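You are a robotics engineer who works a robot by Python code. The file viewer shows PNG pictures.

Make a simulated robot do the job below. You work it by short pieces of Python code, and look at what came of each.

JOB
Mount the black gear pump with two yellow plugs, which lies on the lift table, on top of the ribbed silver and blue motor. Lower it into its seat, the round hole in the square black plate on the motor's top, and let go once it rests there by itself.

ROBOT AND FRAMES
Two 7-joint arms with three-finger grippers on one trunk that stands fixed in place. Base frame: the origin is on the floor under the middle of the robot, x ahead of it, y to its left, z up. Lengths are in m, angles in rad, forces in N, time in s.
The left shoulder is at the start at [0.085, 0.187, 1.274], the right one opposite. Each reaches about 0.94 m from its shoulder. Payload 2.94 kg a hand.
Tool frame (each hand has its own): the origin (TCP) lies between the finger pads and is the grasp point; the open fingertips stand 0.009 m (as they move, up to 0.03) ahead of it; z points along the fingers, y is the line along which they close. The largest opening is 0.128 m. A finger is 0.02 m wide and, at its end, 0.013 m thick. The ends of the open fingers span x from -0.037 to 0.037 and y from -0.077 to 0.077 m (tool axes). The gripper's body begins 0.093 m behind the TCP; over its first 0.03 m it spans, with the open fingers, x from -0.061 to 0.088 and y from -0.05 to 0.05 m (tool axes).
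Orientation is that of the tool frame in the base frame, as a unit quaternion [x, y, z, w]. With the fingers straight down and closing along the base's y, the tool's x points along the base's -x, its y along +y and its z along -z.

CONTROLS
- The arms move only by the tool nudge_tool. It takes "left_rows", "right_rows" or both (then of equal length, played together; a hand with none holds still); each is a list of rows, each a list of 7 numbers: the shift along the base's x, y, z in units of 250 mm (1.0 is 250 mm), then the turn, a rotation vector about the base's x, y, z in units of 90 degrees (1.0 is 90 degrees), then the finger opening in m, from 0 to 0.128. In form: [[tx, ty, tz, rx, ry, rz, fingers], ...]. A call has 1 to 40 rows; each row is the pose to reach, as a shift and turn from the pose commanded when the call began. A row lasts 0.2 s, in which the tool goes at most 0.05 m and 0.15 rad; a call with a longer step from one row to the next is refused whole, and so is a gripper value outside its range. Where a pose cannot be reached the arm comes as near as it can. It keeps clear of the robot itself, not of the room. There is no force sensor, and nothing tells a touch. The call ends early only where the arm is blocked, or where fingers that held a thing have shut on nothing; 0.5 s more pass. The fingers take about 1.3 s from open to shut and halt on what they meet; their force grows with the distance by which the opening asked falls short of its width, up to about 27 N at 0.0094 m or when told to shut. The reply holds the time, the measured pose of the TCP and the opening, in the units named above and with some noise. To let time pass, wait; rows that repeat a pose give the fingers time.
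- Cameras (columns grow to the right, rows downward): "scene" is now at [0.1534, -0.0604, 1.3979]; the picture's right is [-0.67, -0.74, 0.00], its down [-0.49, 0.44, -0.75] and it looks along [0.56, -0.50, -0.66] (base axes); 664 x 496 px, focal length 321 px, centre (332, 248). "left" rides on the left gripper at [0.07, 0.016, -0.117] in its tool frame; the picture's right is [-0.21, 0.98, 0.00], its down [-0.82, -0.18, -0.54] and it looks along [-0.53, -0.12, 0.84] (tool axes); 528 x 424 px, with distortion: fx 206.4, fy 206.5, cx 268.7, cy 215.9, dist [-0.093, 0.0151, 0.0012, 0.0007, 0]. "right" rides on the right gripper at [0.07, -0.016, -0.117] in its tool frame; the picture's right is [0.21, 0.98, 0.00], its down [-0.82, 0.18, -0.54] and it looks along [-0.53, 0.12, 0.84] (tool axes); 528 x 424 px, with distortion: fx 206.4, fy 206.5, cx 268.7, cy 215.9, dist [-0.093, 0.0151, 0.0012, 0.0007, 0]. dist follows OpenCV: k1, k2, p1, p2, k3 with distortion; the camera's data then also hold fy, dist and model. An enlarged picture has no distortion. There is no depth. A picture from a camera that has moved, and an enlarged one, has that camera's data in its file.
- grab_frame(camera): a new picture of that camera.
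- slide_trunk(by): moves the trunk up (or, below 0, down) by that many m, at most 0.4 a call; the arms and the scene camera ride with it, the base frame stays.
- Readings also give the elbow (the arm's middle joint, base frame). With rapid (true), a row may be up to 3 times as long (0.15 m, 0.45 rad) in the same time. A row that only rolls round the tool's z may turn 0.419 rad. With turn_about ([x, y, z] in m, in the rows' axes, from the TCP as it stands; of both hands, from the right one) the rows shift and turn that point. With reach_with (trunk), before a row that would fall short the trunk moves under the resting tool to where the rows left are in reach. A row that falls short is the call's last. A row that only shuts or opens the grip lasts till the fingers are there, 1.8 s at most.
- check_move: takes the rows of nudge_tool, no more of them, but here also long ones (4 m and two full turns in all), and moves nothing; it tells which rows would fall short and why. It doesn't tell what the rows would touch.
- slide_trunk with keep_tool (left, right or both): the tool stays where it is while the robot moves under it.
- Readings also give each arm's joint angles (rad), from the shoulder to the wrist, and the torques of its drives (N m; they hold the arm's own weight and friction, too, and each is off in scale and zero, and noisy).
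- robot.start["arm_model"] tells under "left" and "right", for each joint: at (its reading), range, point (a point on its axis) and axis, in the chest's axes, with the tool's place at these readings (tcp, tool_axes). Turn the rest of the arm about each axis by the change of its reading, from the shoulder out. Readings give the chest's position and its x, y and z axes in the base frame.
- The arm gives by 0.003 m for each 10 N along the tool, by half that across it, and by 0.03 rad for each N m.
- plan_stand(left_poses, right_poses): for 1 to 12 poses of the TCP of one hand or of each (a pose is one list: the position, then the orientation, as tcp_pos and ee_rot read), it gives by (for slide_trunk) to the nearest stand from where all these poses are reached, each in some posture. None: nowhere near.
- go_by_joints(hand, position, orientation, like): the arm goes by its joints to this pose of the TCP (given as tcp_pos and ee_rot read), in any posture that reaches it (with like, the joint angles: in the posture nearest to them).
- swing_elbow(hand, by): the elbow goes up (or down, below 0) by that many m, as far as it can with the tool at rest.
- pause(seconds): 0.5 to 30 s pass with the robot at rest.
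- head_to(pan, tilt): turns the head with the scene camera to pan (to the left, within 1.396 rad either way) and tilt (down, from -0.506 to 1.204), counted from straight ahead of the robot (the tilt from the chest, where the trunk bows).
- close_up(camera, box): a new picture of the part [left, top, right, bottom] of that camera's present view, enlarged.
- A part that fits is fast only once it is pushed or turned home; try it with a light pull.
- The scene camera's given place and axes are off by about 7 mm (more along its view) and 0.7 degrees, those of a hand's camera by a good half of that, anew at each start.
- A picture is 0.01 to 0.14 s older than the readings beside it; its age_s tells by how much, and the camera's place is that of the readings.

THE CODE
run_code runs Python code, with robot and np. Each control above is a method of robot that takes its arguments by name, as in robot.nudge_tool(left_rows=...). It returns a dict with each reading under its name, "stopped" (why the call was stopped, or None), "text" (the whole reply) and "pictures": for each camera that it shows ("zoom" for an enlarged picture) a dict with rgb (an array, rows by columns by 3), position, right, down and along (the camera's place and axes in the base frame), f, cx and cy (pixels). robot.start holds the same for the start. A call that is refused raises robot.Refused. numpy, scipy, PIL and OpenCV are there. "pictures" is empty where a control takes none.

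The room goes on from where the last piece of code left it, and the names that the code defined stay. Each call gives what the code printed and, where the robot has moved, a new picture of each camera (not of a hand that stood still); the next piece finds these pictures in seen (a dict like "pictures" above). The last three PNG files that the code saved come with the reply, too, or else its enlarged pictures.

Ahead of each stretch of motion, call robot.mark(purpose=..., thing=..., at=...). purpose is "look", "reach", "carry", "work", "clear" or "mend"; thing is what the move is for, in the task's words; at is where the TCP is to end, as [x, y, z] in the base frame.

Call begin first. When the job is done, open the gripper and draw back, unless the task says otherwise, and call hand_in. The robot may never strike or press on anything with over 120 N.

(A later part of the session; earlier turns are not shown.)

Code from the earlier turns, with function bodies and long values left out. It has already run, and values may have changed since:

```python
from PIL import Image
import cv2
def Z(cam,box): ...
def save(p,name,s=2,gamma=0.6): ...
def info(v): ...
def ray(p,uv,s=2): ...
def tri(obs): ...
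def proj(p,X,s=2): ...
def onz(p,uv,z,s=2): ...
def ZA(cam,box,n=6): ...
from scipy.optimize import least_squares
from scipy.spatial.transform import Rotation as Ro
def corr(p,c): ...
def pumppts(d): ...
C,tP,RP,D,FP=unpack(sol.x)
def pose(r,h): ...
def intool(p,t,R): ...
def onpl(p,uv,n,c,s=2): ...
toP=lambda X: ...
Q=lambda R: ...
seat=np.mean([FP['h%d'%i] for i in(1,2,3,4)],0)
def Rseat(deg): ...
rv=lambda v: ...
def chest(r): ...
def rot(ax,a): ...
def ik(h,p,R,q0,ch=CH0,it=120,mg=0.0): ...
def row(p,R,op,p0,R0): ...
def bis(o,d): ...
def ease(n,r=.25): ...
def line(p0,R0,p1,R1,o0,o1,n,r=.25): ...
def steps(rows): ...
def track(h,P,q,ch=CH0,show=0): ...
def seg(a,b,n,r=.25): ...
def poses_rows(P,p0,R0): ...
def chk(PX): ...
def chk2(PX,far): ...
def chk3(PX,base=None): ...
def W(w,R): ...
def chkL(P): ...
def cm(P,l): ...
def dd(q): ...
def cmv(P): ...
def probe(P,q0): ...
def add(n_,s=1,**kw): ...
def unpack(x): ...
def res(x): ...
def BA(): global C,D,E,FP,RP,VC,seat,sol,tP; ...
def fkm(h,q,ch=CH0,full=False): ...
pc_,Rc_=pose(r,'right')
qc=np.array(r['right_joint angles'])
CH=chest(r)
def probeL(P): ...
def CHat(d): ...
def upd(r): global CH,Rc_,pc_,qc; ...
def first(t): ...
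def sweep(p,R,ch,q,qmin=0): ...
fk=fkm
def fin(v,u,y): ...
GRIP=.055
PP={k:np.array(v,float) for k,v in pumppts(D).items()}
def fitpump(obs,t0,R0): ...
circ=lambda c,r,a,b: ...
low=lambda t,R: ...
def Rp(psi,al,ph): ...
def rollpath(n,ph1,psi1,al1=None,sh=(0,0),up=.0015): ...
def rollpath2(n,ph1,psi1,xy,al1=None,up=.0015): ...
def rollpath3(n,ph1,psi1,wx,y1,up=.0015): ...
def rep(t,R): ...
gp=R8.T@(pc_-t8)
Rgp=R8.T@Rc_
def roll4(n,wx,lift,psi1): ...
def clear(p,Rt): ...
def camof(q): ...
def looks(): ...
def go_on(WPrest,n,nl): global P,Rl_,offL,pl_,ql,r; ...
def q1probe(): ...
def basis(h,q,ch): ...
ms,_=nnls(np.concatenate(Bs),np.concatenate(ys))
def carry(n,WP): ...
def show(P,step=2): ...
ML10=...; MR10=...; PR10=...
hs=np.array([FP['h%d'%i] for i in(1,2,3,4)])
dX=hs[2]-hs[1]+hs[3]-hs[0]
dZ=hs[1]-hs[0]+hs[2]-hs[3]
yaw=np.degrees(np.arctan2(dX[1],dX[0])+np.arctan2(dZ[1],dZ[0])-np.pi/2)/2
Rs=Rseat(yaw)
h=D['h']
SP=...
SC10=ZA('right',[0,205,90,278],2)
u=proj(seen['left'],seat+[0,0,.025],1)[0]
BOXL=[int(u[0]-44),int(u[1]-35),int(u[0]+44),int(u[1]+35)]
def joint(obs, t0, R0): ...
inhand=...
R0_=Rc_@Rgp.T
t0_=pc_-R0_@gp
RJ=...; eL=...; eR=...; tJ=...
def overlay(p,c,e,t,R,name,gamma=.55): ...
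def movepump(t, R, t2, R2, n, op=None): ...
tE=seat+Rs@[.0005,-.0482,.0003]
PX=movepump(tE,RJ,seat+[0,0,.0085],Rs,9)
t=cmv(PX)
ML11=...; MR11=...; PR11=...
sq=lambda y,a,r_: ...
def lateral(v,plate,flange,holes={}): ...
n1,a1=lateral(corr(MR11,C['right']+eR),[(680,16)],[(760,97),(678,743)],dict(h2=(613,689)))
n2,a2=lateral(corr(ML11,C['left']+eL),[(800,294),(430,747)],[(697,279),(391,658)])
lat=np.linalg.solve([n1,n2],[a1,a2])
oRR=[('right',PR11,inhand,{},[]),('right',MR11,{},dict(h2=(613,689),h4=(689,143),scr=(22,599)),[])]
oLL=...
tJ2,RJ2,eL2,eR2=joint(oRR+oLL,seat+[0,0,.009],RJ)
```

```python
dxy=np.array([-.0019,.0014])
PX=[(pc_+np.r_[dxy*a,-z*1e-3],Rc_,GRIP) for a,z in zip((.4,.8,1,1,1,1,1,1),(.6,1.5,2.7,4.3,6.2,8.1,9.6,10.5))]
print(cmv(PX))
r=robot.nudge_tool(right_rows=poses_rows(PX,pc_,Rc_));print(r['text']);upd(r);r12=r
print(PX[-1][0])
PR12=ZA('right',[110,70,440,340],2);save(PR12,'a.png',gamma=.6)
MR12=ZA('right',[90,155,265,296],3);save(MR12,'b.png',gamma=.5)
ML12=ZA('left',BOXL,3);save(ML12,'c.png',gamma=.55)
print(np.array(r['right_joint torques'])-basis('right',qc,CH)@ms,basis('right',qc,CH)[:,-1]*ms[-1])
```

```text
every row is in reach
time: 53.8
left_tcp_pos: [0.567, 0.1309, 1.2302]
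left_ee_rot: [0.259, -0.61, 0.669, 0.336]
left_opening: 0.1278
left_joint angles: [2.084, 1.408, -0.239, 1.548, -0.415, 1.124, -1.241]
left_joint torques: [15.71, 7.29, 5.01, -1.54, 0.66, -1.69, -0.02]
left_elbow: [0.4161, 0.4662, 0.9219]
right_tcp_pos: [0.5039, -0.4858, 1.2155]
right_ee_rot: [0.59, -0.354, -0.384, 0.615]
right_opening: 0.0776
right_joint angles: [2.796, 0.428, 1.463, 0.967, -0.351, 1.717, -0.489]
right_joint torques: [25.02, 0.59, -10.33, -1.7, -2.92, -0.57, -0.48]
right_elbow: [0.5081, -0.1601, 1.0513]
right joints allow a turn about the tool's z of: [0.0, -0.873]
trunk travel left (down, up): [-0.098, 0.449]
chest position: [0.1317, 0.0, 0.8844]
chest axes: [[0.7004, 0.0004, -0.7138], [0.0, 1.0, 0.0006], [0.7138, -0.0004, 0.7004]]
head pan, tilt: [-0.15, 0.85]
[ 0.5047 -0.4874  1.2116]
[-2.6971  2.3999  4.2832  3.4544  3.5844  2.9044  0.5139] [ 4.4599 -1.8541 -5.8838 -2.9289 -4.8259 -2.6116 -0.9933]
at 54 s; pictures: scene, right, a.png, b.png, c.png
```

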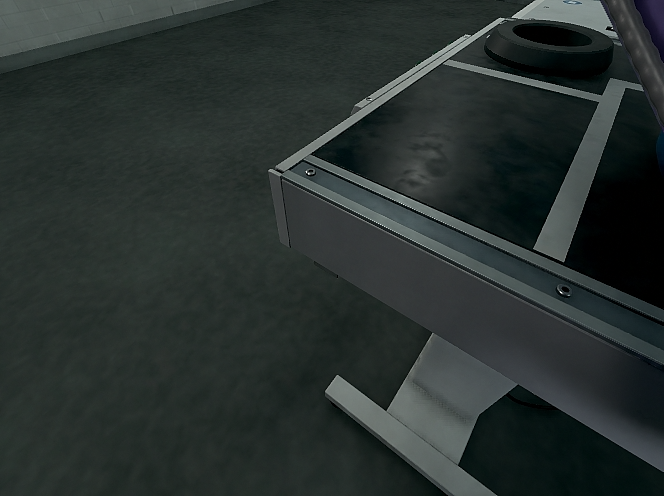

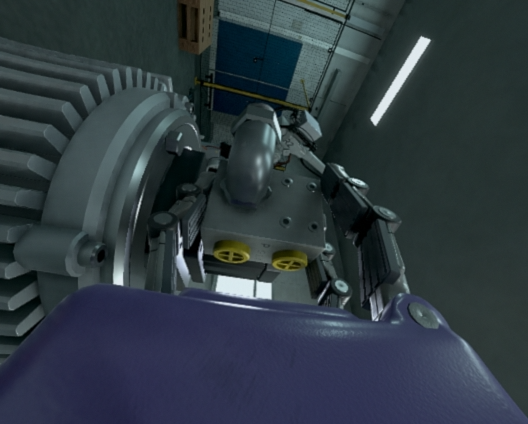

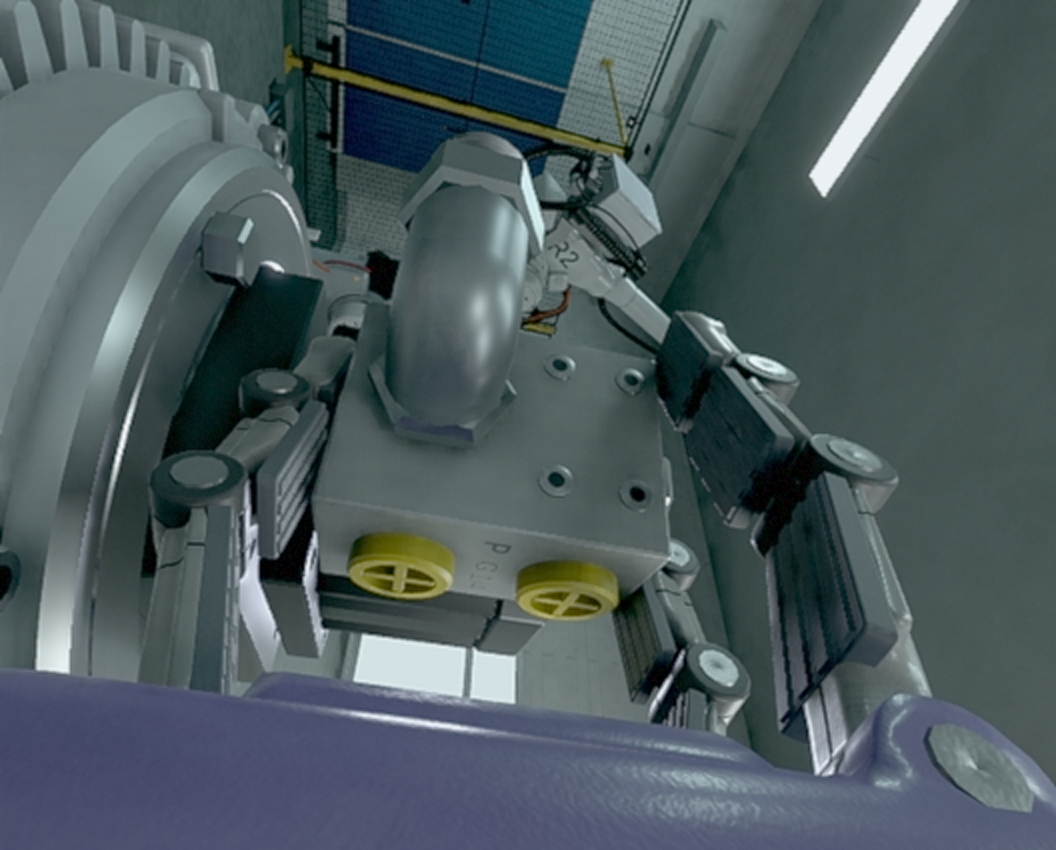

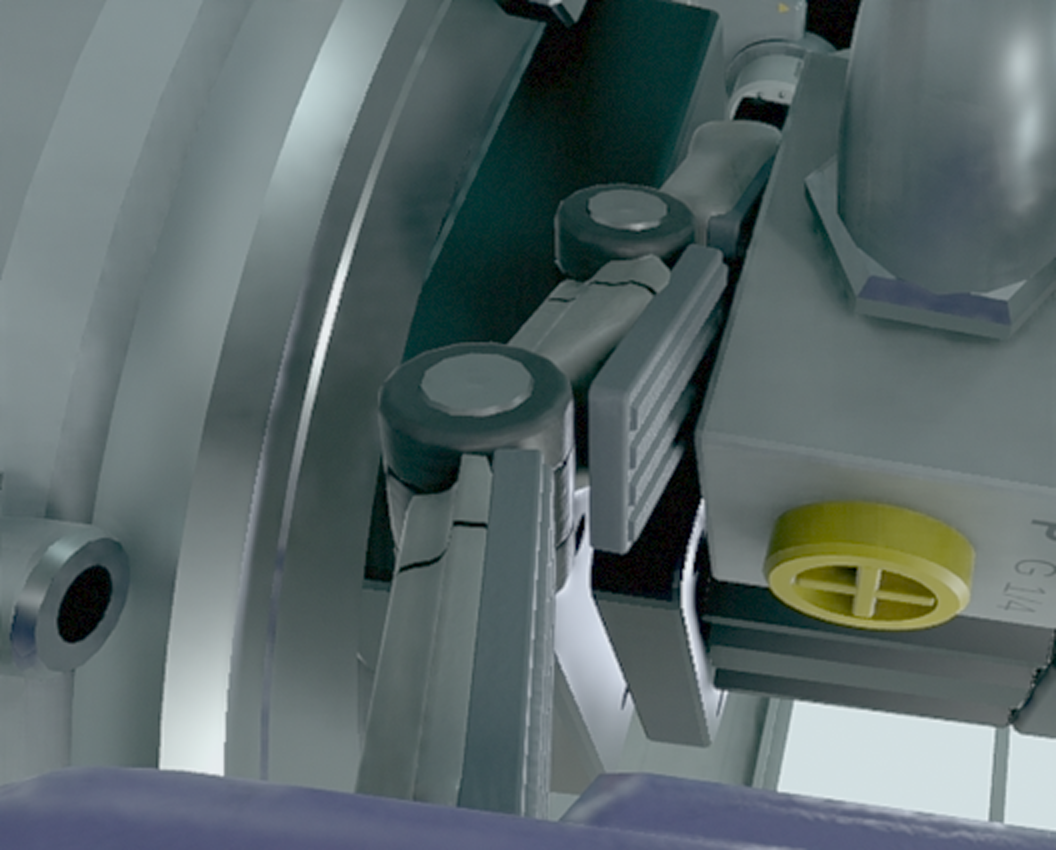

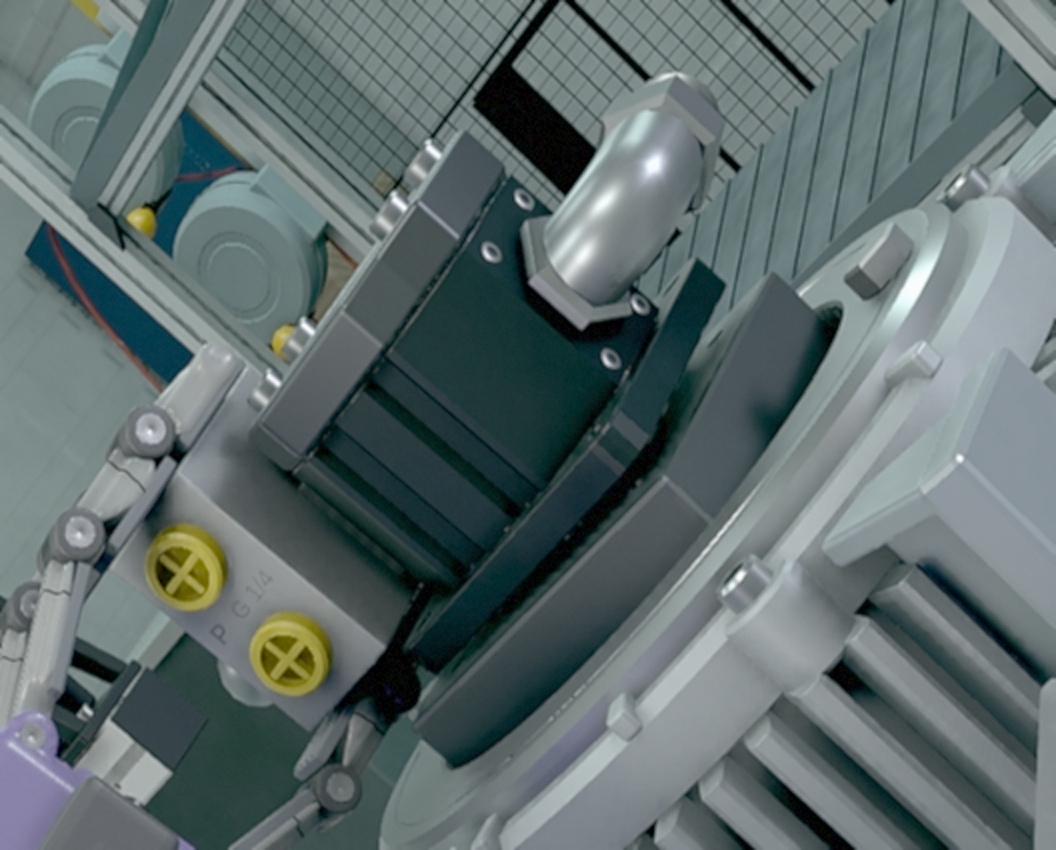

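```python
n1,a1=lateral(corr(MR12,C['right']+eR),[(700,8)],[(760,97),(678,743)],dict(h2=(625,695),h3=(581,529)))
n2,a2=lateral(corr(ML12,C['left']+eL),[(800,294),(430,747)],[(712,270),(412,659)]);lat=np.linalg.solve([n1,n2],[a1,a2]);print(lat)
oRR=[('right',PR12,inhand,{},[]),('right',MR12,{},dict(h2=(625,695),h3=(581,529),scr=(85,603)),[])]
oLL=[('left',ML12,dict(plugA=(287,659),plugB=(184,571),sc0=(610,358),sc1=(491,252),sc0b=(639,303),sc1b=(523,199),b_ri=(177,473),b_fi=(386,649),b_ro=(110,569),b_fo=(308,735),c_r1=(250,436),c_f1=(293,474),c_r2=(338,308),c_f2=(383,346),c_r3=(418,202),c_f3=(462,241),c_r4=(465,131)),dict(h1=(716,338),h2=(638,485),h3=(458,663),k2=(665,478)),[])]
tJ3,RJ3,eL3,eR3=joint(oRR+oLL,seat+[0,0,.005],RJ);print(tJ3-seat)
vv=corr(ML12,C['left']+eL3)
print({k:(proj(vv,tJ3+RJ3@PP[k])[0]-u).round(1).tolist() for k,u in oLL[0][2].items()})
print({k:(proj(vv,SP[k])[0]-u).round(1).tolist() for k,u in oLL[0][3].items()})
overlay(MR12,'right',eR3,tJ3,RJ3,'b.png');overlay(ML12,'left',eL3,tJ3,RJ3,'c.png',.4)
```

```text
[-0.1874 -0.9823] [-2.13 -1.35 -1.  ] [-1.6  -0.28]
[ 0.9935 -0.1138] [ 0.05 -0.23] [-1.93 -1.78]
[-1.8001 -0.2222]
rms 2.76 rel mm [-1.89 -4.44 -0.39] deg [-0.32 -0.21  1.66] sd [0.0002 0.0006 0.0003 0.0067 0.0035 0.0054]
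  cams [-0.0001  0.0005  0.0037 -0.004   0.0043 -0.0014 -0.0026 -0.0004 -0.0029  0.0008 -0.005  -0.0112]
[-0.0017  0.0009  0.0044]
{'plugA': [0.1, 3.3], 'plugB': [-2.3, 4.0], 'sc0': [-0.6, 0.1], 'sc1': [-0.5, -0.7], 'sc0b': [0.2, 1.6], 'sc1b': [0.3, 0.4], 'b_ri': [-0.6, -0.4], 'b_fi': [-0.3, -0.7], 'b_ro': [-0.1, 0.0], 'b_fo': [2.1, -1.4], 'c_r1': [9.8, -15.3], 'c_f1': [10.1, -16.3], 'c_r2': [2.6, -0.3], 'c_f2': [3.0, 1.5], 'c_r3': [-3.3, -0.1], 'c_f3': [-1.6, 1.8], 'c_r4': [-1.2, -1.5]}
{'h1': [0.5, -0.3], 'h2': [-0.2, 0.5], 'h3': [1.1, 0.9], 'k2': [-4.6, -0.6]}
at 54 s; pictures: b.png, c.png
```

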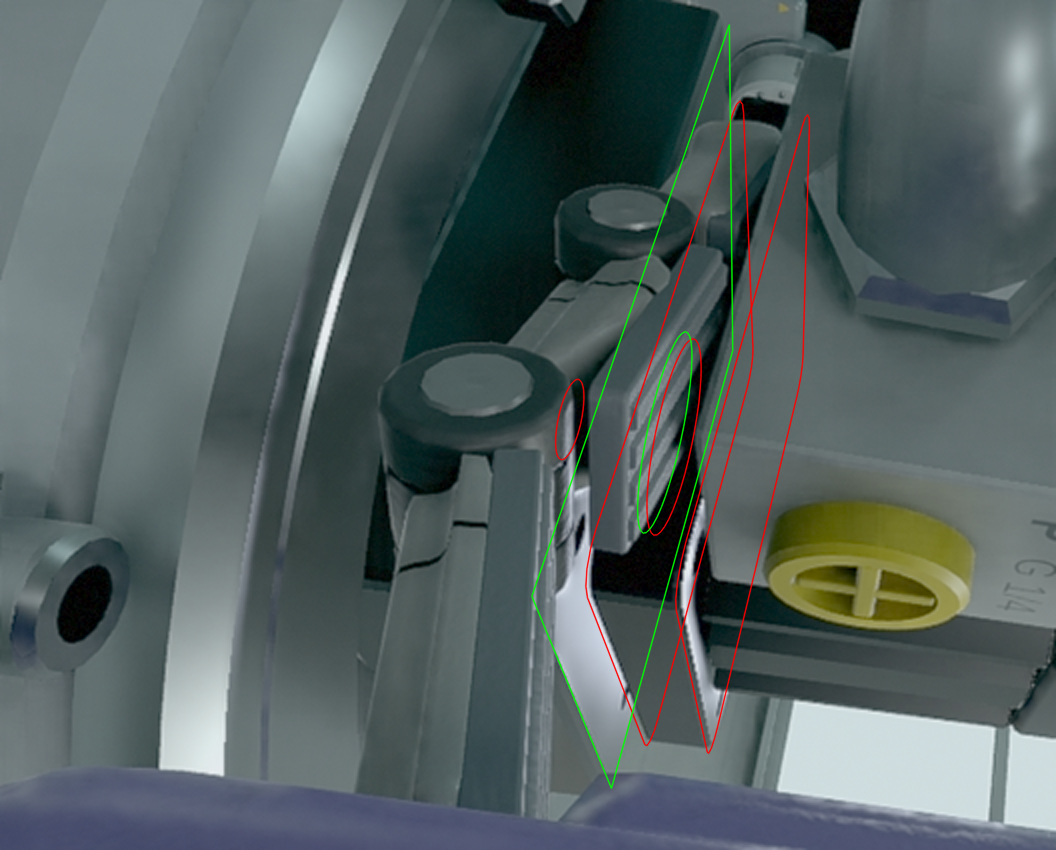

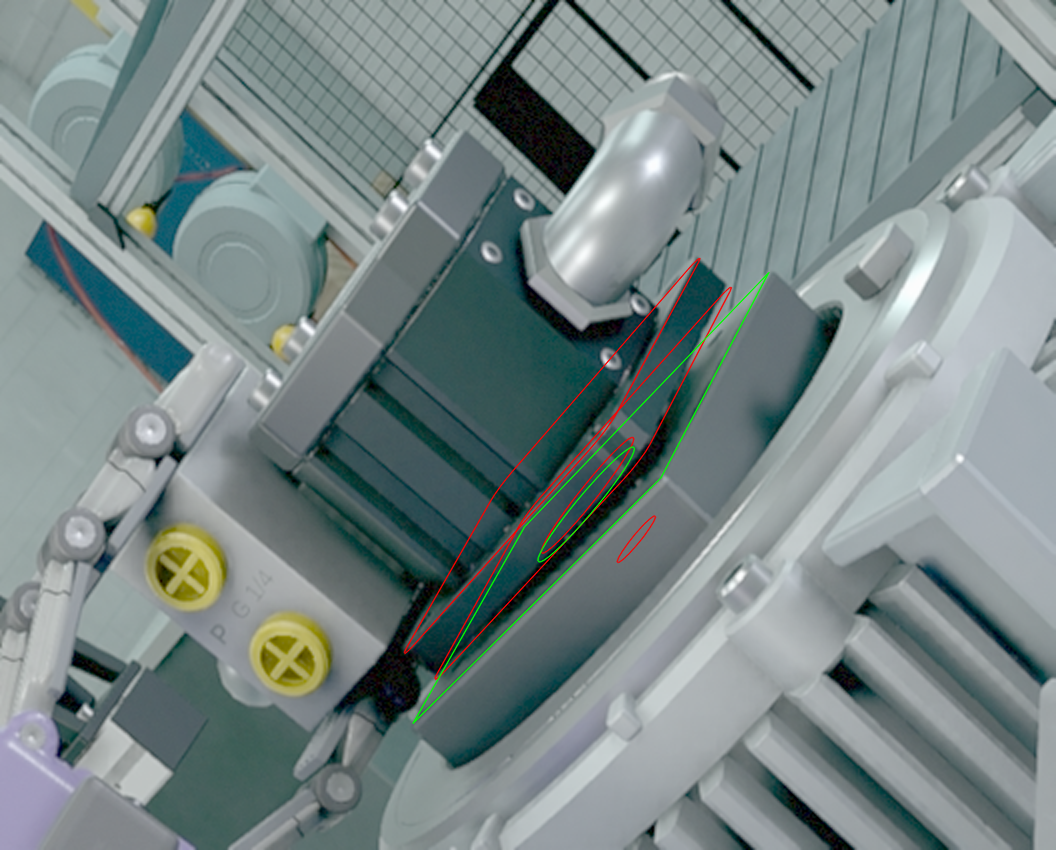

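```python
def assess(fl=None):
    global MRx,MLx,PRx
    PRx=ZA('right',[110,70,440,340],1);save(PRx,'a.png',gamma=.6)
    MRx=ZA('right',[90,155,265,296],3);save(MRx,'b.png',gamma=.5)
    MLx=ZA('left',BOXL,3);save(MLx,'c.png',gamma=.5)
    t,R,P,A=fk('right',qc,CH,True);tau=basis('right',qc,CH)@ms-np.array(r['right_joint torques'])
    J=np.r_[np.cross(A,seat-P).T,A.T];Wd=np.array([1,1,1,.03,.03,.01])
    w=np.linalg.lstsq(np.r_[J.T*Wd,.02*np.eye(6)],np.r_[tau,np.zeros(6)],rcond=None)[0]*Wd;print('wrench on pump',w.round(2))
PX=[(pc_+np.array([.0030,-.0006,-.0005])*a,Rc_,GRIP) for a in (.2,.4,.6,.8,1)]
robot.mark(purpose='work',thing='black gear pump',at=[float(x) for x in PX[-1][0]])
r=robot.nudge_tool(right_rows=poses_rows(PX,pc_,Rc_));print(r['text']);upd(r);r13=r
assess()
```

```text
time: 54.9
left_tcp_pos: [0.5664, 0.1317, 1.2301]
left_ee_rot: [0.258, -0.611, 0.67, 0.335]
left_opening: 0.1278
left_joint angles: [2.084, 1.408, -0.239, 1.548, -0.415, 1.124, -1.241]
left_joint torques: [15.47, 7.16, 5.27, -0.04, 0.79, -1.53, -0.16]
left_elbow: [0.4161, 0.4662, 0.9219]
right_tcp_pos: [0.5047, -0.4864, 1.2144]
right_ee_rot: [0.589, -0.35, -0.389, 0.616]
right_opening: 0.0776
right_joint angles: [2.791, 0.431, 1.463, 0.965, -0.353, 1.717, -0.497]
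right_joint torques: [24.07, -0.63, -9.25, -2.79, -2.06, -0.73, -0.19]
right_elbow: [0.5113, -0.1627, 1.0486]
right joints allow a turn about the tool's z of: [0.0, -0.873]
trunk travel left (down, up): [-0.098, 0.449]
chest position: [0.1313, 0.0003, 0.8844]
chest axes: [[0.7007, 0.0002, -0.7134], [0.0, 1.0, 0.0003], [0.7134, -0.0002, 0.7007]]
head pan, tilt: [-0.15, 0.85]
wrench on pump [-1.09 -0.97 17.83 -0.27  0.11  0.01]
at 55 s; pictures: scene, a.png, b.png, c.png
```

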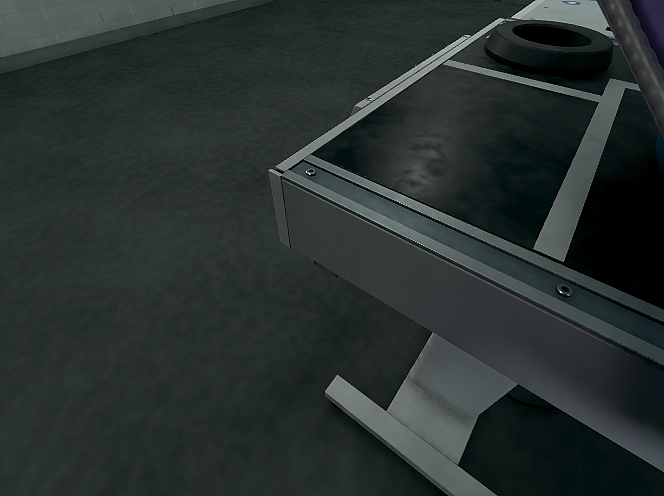

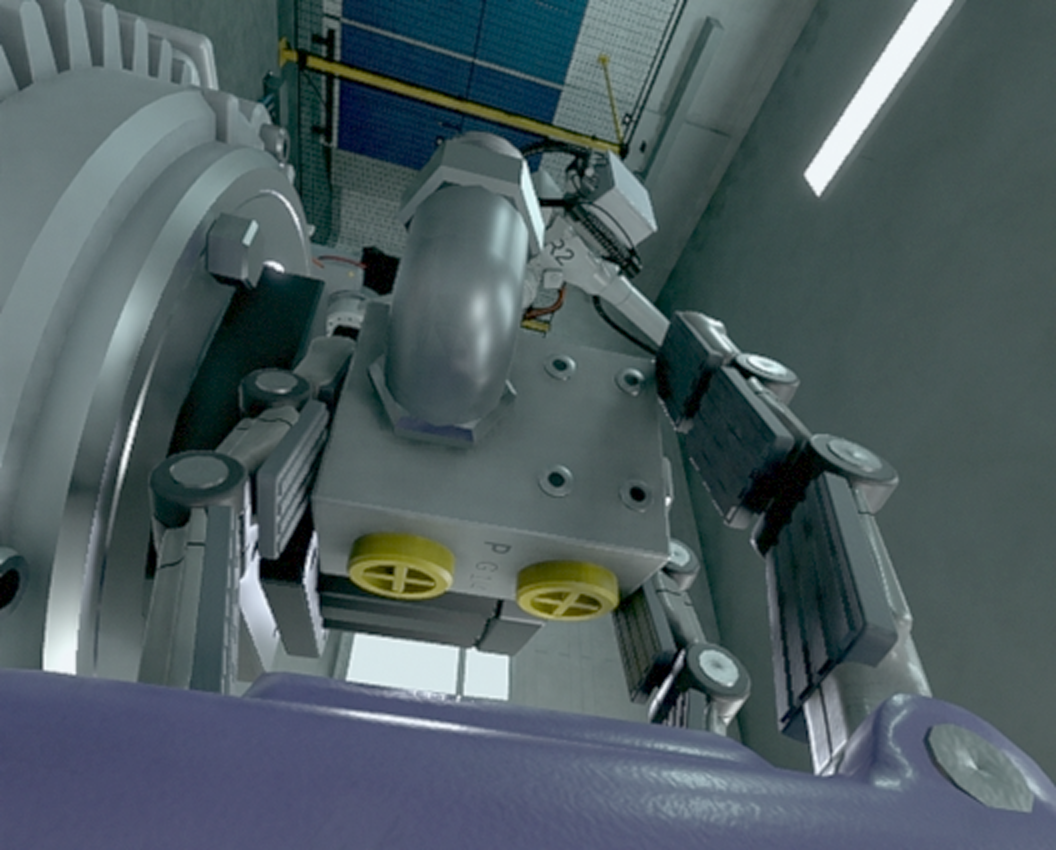

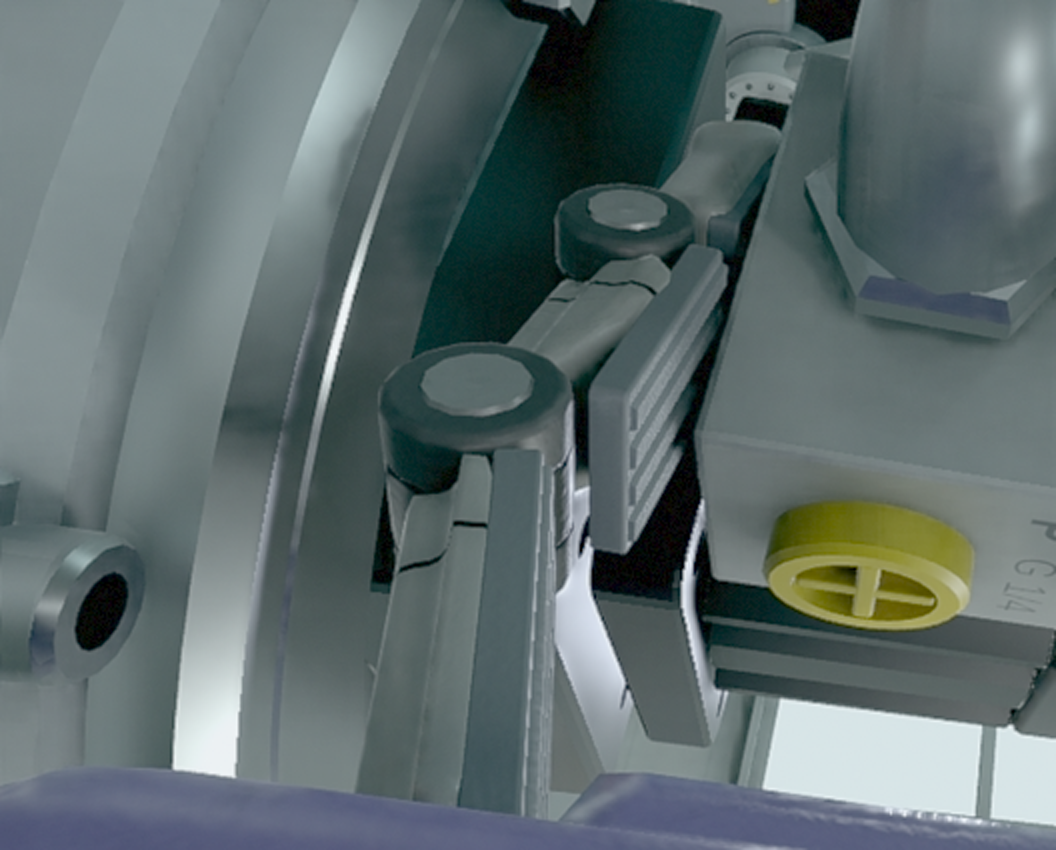

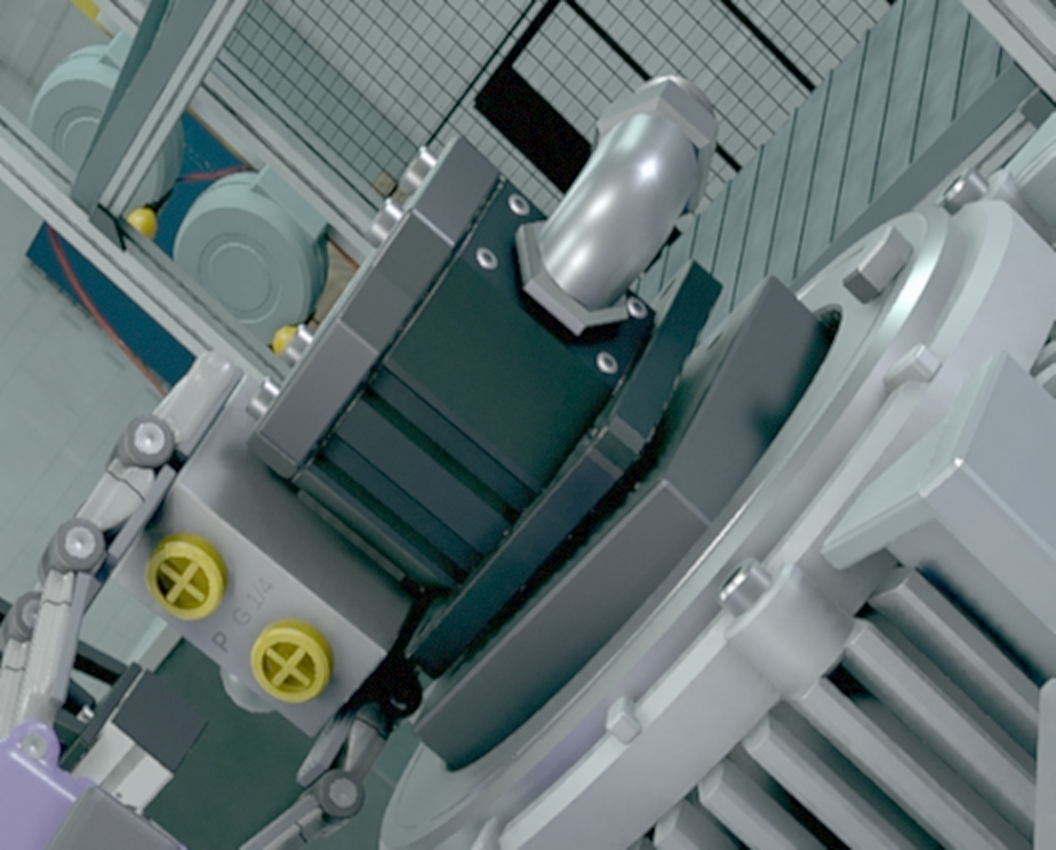

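```python
PX=[(pc_+np.array([0,0,.0045])*a,Rc_,GRIP) for a in (.2,.45,.7,.88,1)]
robot.mark(purpose='work',thing='black gear pump',at=[float(x) for x in PX[-1][0]])
r=robot.nudge_tool(right_rows=poses_rows(PX,pc_,Rc_));upd(r);r14=r
def brief(r): print({k:r[k] for k in('stopped','right_tcp_pos','right_ee_rot','right_opening','right_joint angles','right_joint torques')})
brief(r);assess()
def tm(A,B,uv,w=14,sr=22):
    a=cv2.resize((A['rgb'].mean(2)**.6).astype(np.float32),None,fx=8,fy=8,interpolation=cv2.INTER_CUBIC);b=cv2.resize((B['rgb'].mean(2)**.6).astype(np.float32),None,fx=8,fy=8,interpolation=cv2.INTER_CUBIC);out=[]
    for u,v in uv:
        x,y,W_,S_=int(u*4),int(v*4),w*4,sr*4
        m=cv2.matchTemplate(b[y-W_-S_:y+W_+S_,x-W_-S_:x+W_+S_],a[y-W_:y+W_,x-W_:x+W_],cv2.TM_CCOEFF_NORMED);l=cv2.minMaxLoc(m)[3]
        out.append((u+(l[0]-S_)/4,v+(l[1]-S_)/4))
    return np.array(out)
LP={k:u for k,u in oLL[0][2].items() if k in('plugA','plugB','sc0','sc1','sc0b','sc1b','c_f2','c_f3','b_ri')}
def leftrel(B):
    # shift of the flange centre and lean since the free hang (ML11), seen from the left camera
    out=[]
    for X in (ML11,B):
        ref=np.array([(665,478),(960,458),(745,587),(880,258)]);sh=(tm(ML12,X,ref)-ref).mean(0)
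        uv=tm(ML12,X,list(LP.values()),sr=26)-sh
        def f(x):
            R=Ro.from_rotvec(x[2:]).as_matrix()@Rs;t=seat+np.r_[n2*x[0],x[1]]
            return (proj(vv,t+np.array([PP[k] for k in LP])@R.T)-uv).ravel()
        out.append(least_squares(f,np.zeros(5),x_scale=.01).x*[1e3,1e3,57.3,57.3,57.3])
    print('side mm',round(out[1][0]-out[0][0]+1.9,2),'raw',out[0].round(2),out[1].round(2))
leftrel(ML12);leftrel(MLx)
```

```text
{'stopped': None, 'right_tcp_pos': [0.5055, -0.4881, 1.2128], 'right_ee_rot': [0.597, -0.364, -0.38, 0.605], 'right_opening': 0.0766, 'right_joint angles': [2.803, 0.45, 1.459, 0.927, -0.332, 1.756, -0.49], 'right_joint torques': [27.46, -1.15, -13.39, -6.73, -5.89, -4.38, -0.81]}
wrench on pump [-4.04  4.65 -1.46 -0.15  0.24  0.08]
side mm -2.19 raw [ 1.9   7.99  1.04 -0.6  -0.76] [-2.18  4.45  1.05  1.39 -0.41]
side mm 0.5 raw [ 1.9   7.99  1.04 -0.6  -0.76] [ 0.5   0.71  1.63 -0.01 -0.76]
at 56 s; pictures: scene, a.png, b.png, c.png
```

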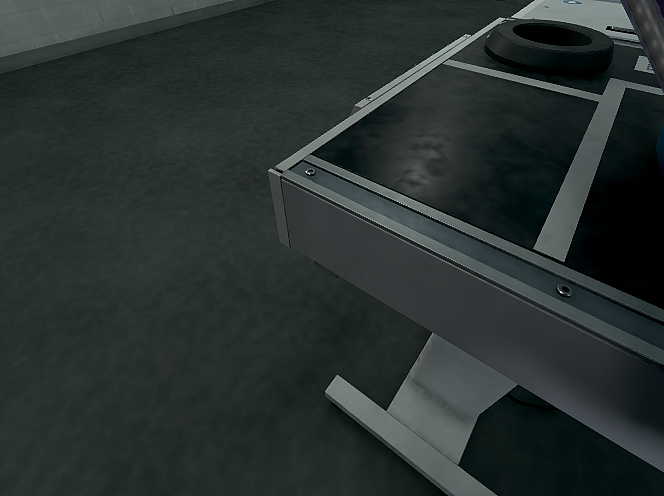

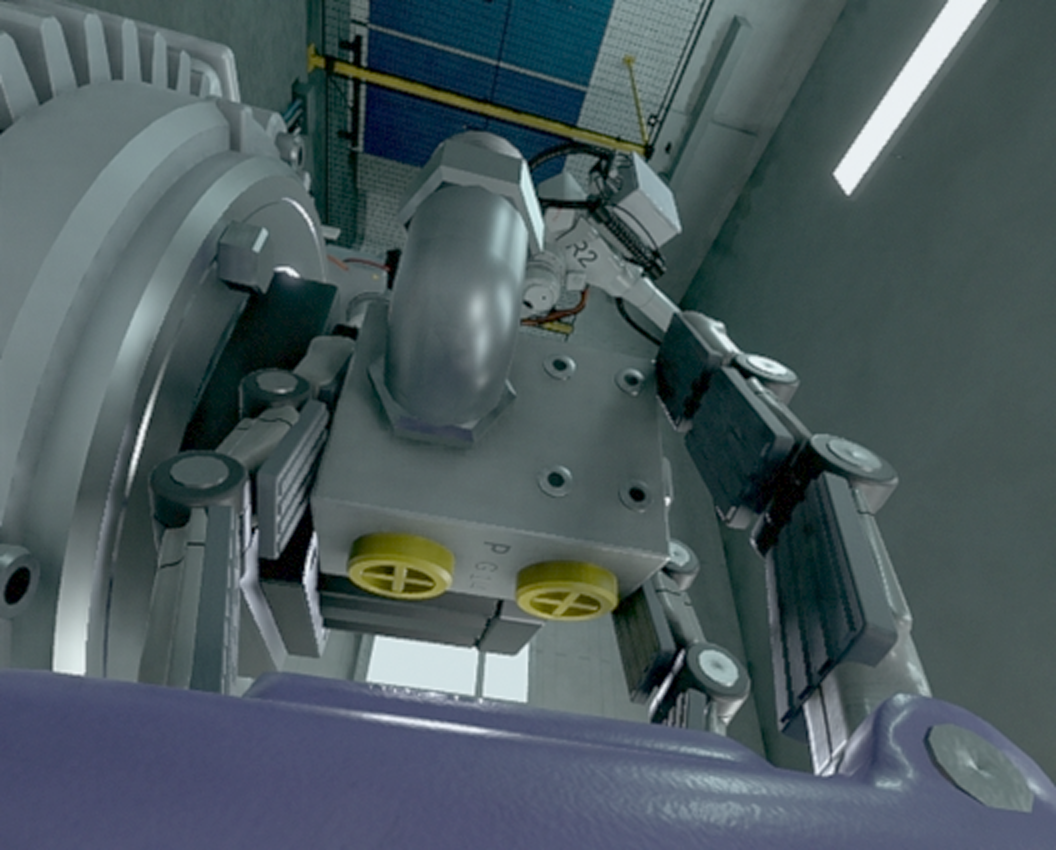

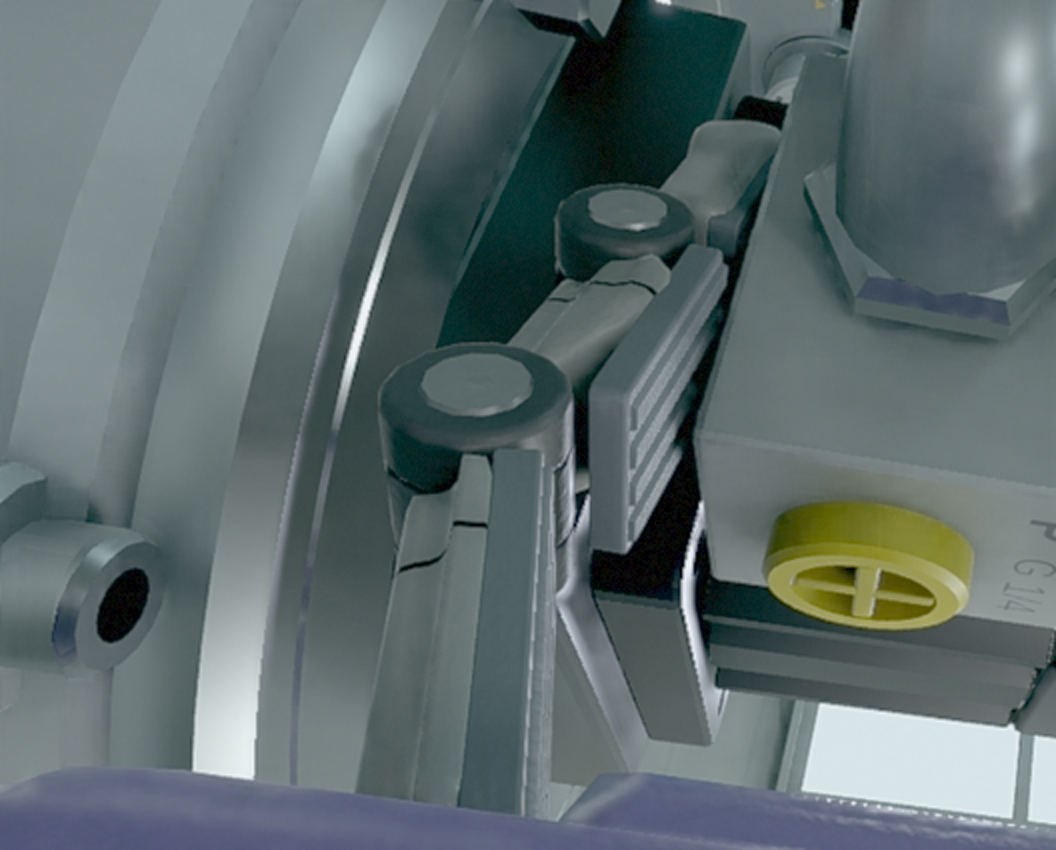

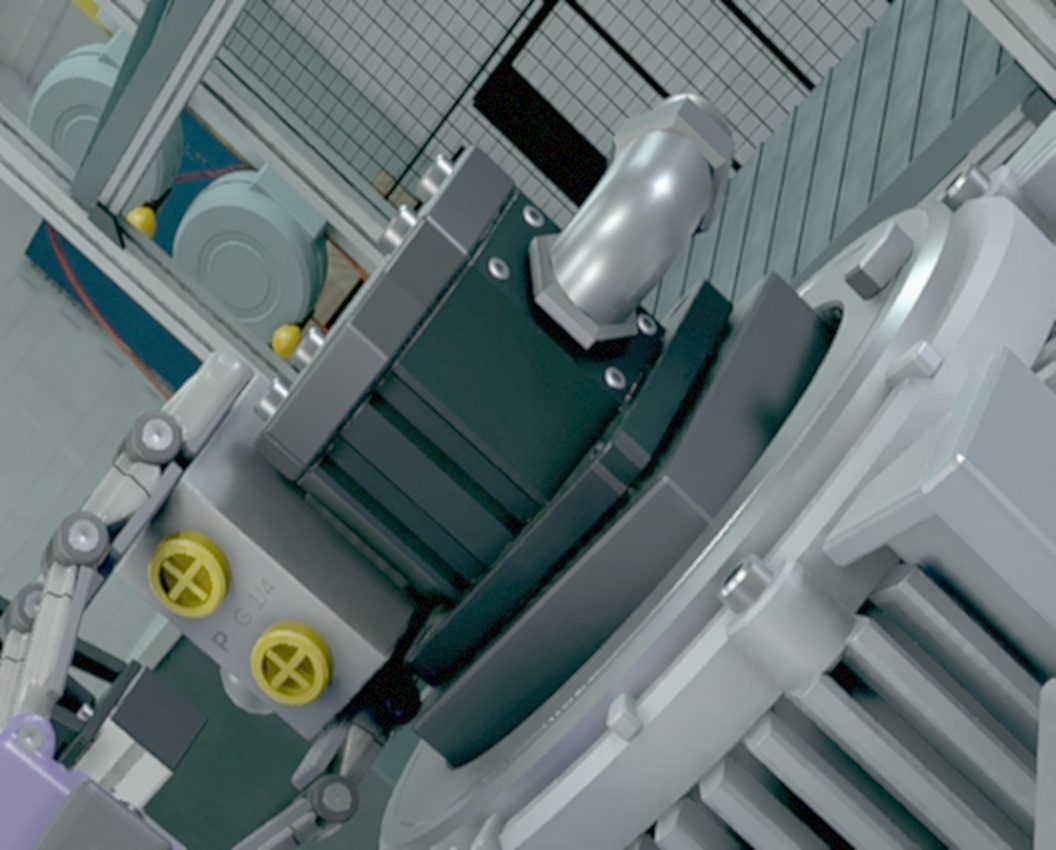

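```python
PX=[(pc_+np.array([-.0006,.0006,-.0062])*a,Rc_,GRIP) for a in (.2,.45,.7,.9,1)]
robot.mark(purpose='carry',thing='black gear pump',at=[float(x) for x in pc_-[0,0,.001]])
r=robot.nudge_tool(right_rows=poses_rows(PX,pc_,Rc_));upd(r);r15=r
brief(r);assess();leftrel(MLx);ML15=MLx
```

```text
{'stopped': None, 'right_tcp_pos': [0.5054, -0.4861, 1.2128], 'right_ee_rot': [0.595, -0.363, -0.379, 0.609], 'right_opening': 0.0773, 'right_joint angles': [2.798, 0.443, 1.459, 0.939, -0.33, 1.745, -0.483], 'right_joint torques': [24.55, -0.32, -10.08, -3.46, -3.71, -1.08, -0.87]}
wrench on pump [-0.27 -0.45 13.52 -0.4  -0.4   0.12]
side mm 0.35 raw [ 1.9   7.99  1.04 -0.6  -0.76] [ 0.36 -0.1   1.34  0.13 -0.68]
at 57 s; pictures: scene, a.png, b.png, c.png
```

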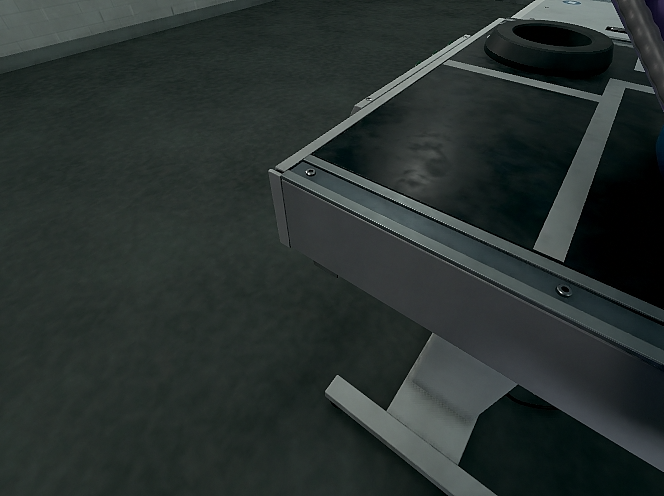

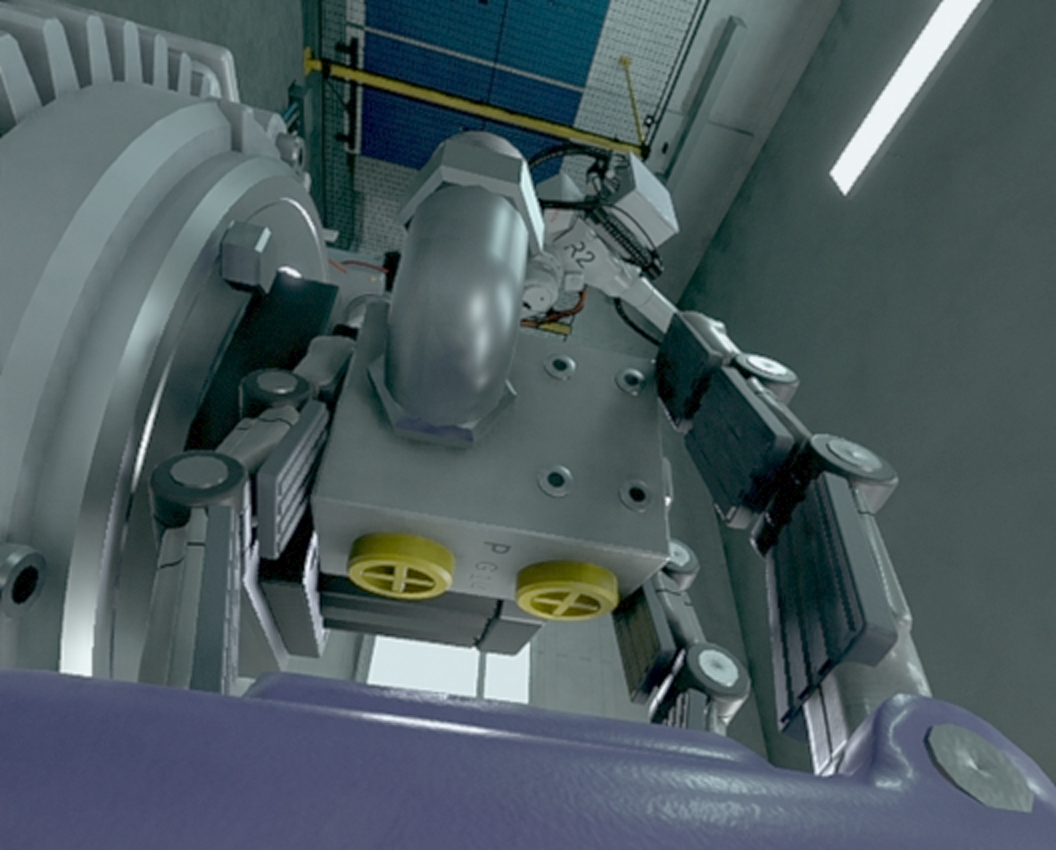

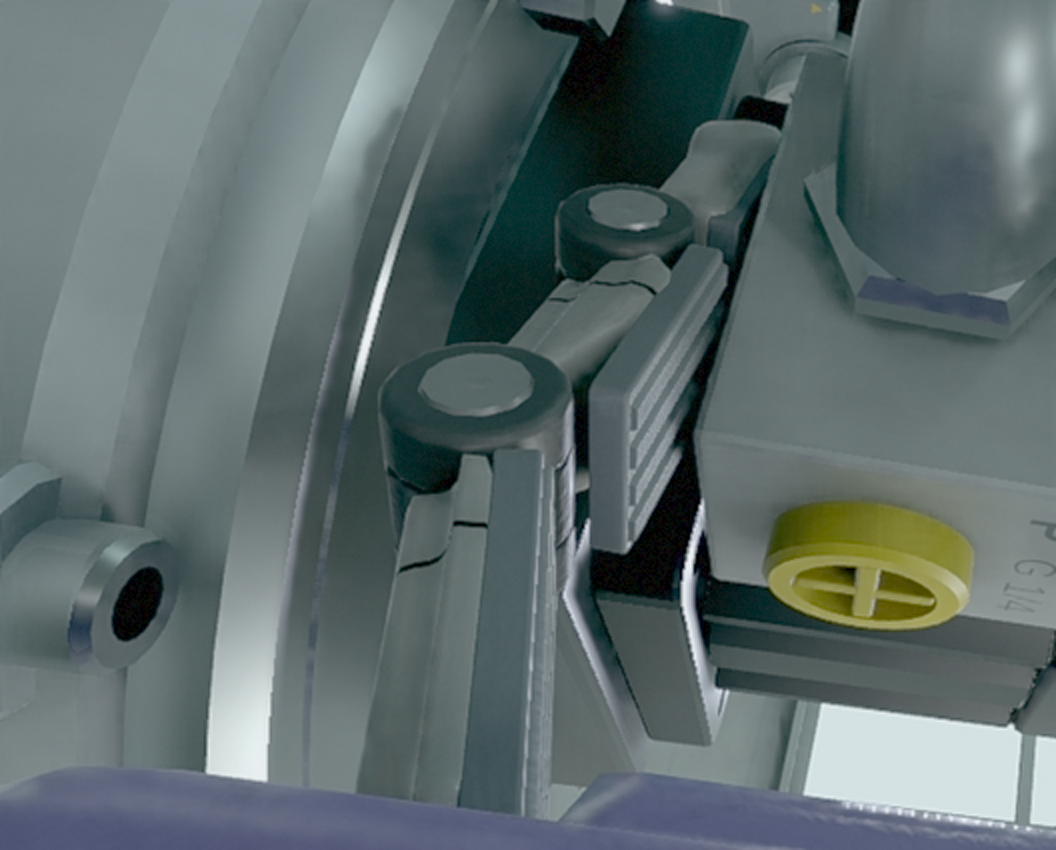

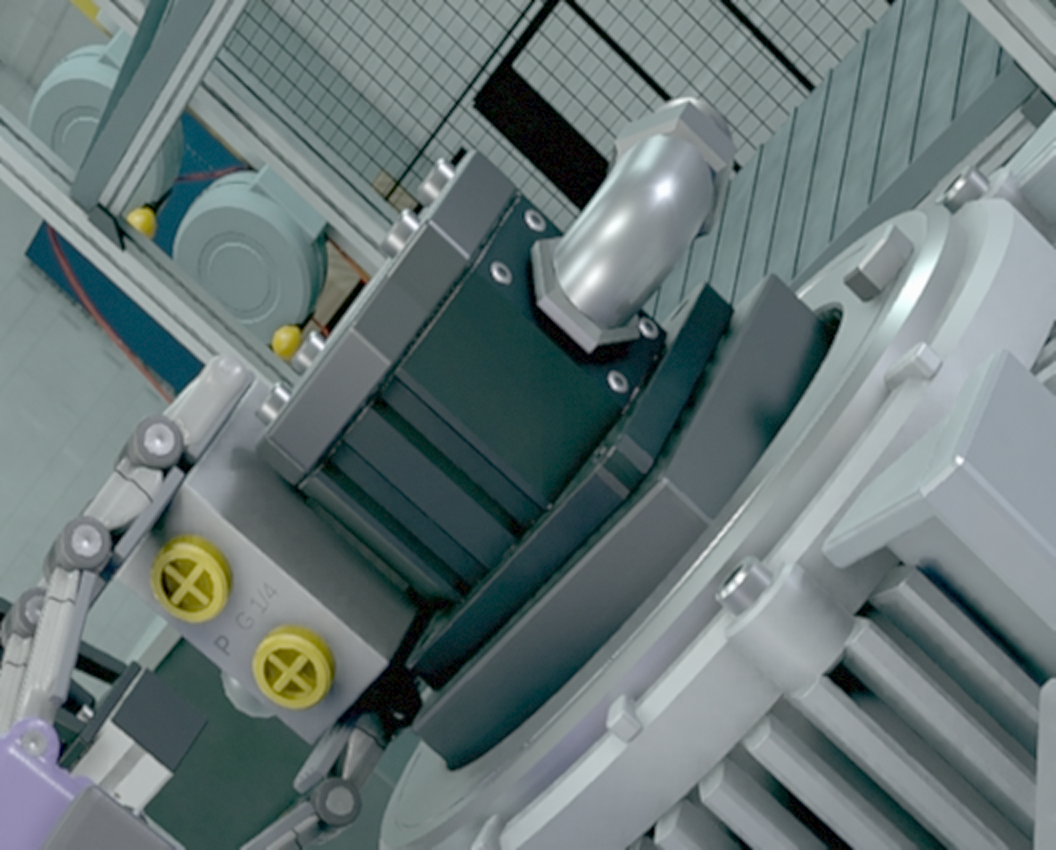

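```python
OP=.093
end=np.array([.555,-.33,1.235])
robot.mark(purpose='clear',thing='black gear pump',at=[float(x) for x in end])
r=robot.nudge_tool(right_rows=[[0,0,0,0,0,0,OP]]);upd(r);r16=r
brief(r);assess();leftrel(MLx)
def bez(P,n,r_=.25):
    P=np.array(P);return [(1-s)**3*P[0]+3*s*(1-s)**2*P[1]+3*s*s*(1-s)*P[2]+s**3*P[3] for s in ease(n,r_)]
d0=Rs[:,2]*.97+Rs[:,0]*.2
pts=bez([pc_,pc_+d0*.055,pc_+Rs[:,2]*.09+[0,.02,0],np.r_[end[:2],pc_[2]]],14)
PX=[(p+[0,0,.02*max(0,(p[1]+.40)/.07)**2],Rc_,OP) for p in pts]
print(cmv(PX));print(np.array([Rs.T@(p-seat) for p,R,o in PX]))
```

```text
{'stopped': None, 'right_tcp_pos': [0.5047, -0.4848, 1.2085], 'right_ee_rot': [0.596, -0.366, -0.376, 0.608], 'right_opening': 0.0929, 'right_joint angles': [2.793, 0.442, 1.459, 0.942, -0.319, 1.747, -0.475], 'right_joint torques': [22.93, 1.33, -7.9, -3.0, -1.37, -1.07, -0.11]}
wrench on pump [-1.64  3.22 20.38 -0.28 -0.23  0.13]
side mm 0.08 raw [ 1.9   7.99  1.04 -0.6  -0.76] [ 0.09  0.27 -0.47  0.64 -0.17]
right hand would fall short: row 10, 11, 12, 13, 14 (row 10: the arm would meet the robot's body; short by 0.005 m and 0.0 rad; no clear posture reaches the last pose from here; it does with the tool turned by [0.0, 0.0, 0.262] rad about the base axes; with reach_with the robot looks for a place from which the rows are in reach)
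[[ 0.0724 -0.0526  0.022 ]
 [ 0.0735 -0.0526  0.0285]
 [ 0.0745 -0.0526  0.0393]
 [ 0.0744 -0.0526  0.0543]
 [ 0.0726 -0.0526  0.0692]
 [ 0.0691 -0.0526  0.0839]
 [ 0.0641 -0.0526  0.0985]
 [ 0.0575 -0.0526  0.1128]
 [ 0.0495 -0.0532  0.127 ]
 [ 0.0401 -0.0561  0.141 ]
 [ 0.0293 -0.0615  0.1546]
 [ 0.0208 -0.067   0.1642]
 [ 0.0155 -0.0711  0.1699]
 [ 0.0136 -0.0726  0.1718]]
at 59 s; pictures: scene, right, a.png, b.png, c.png
```

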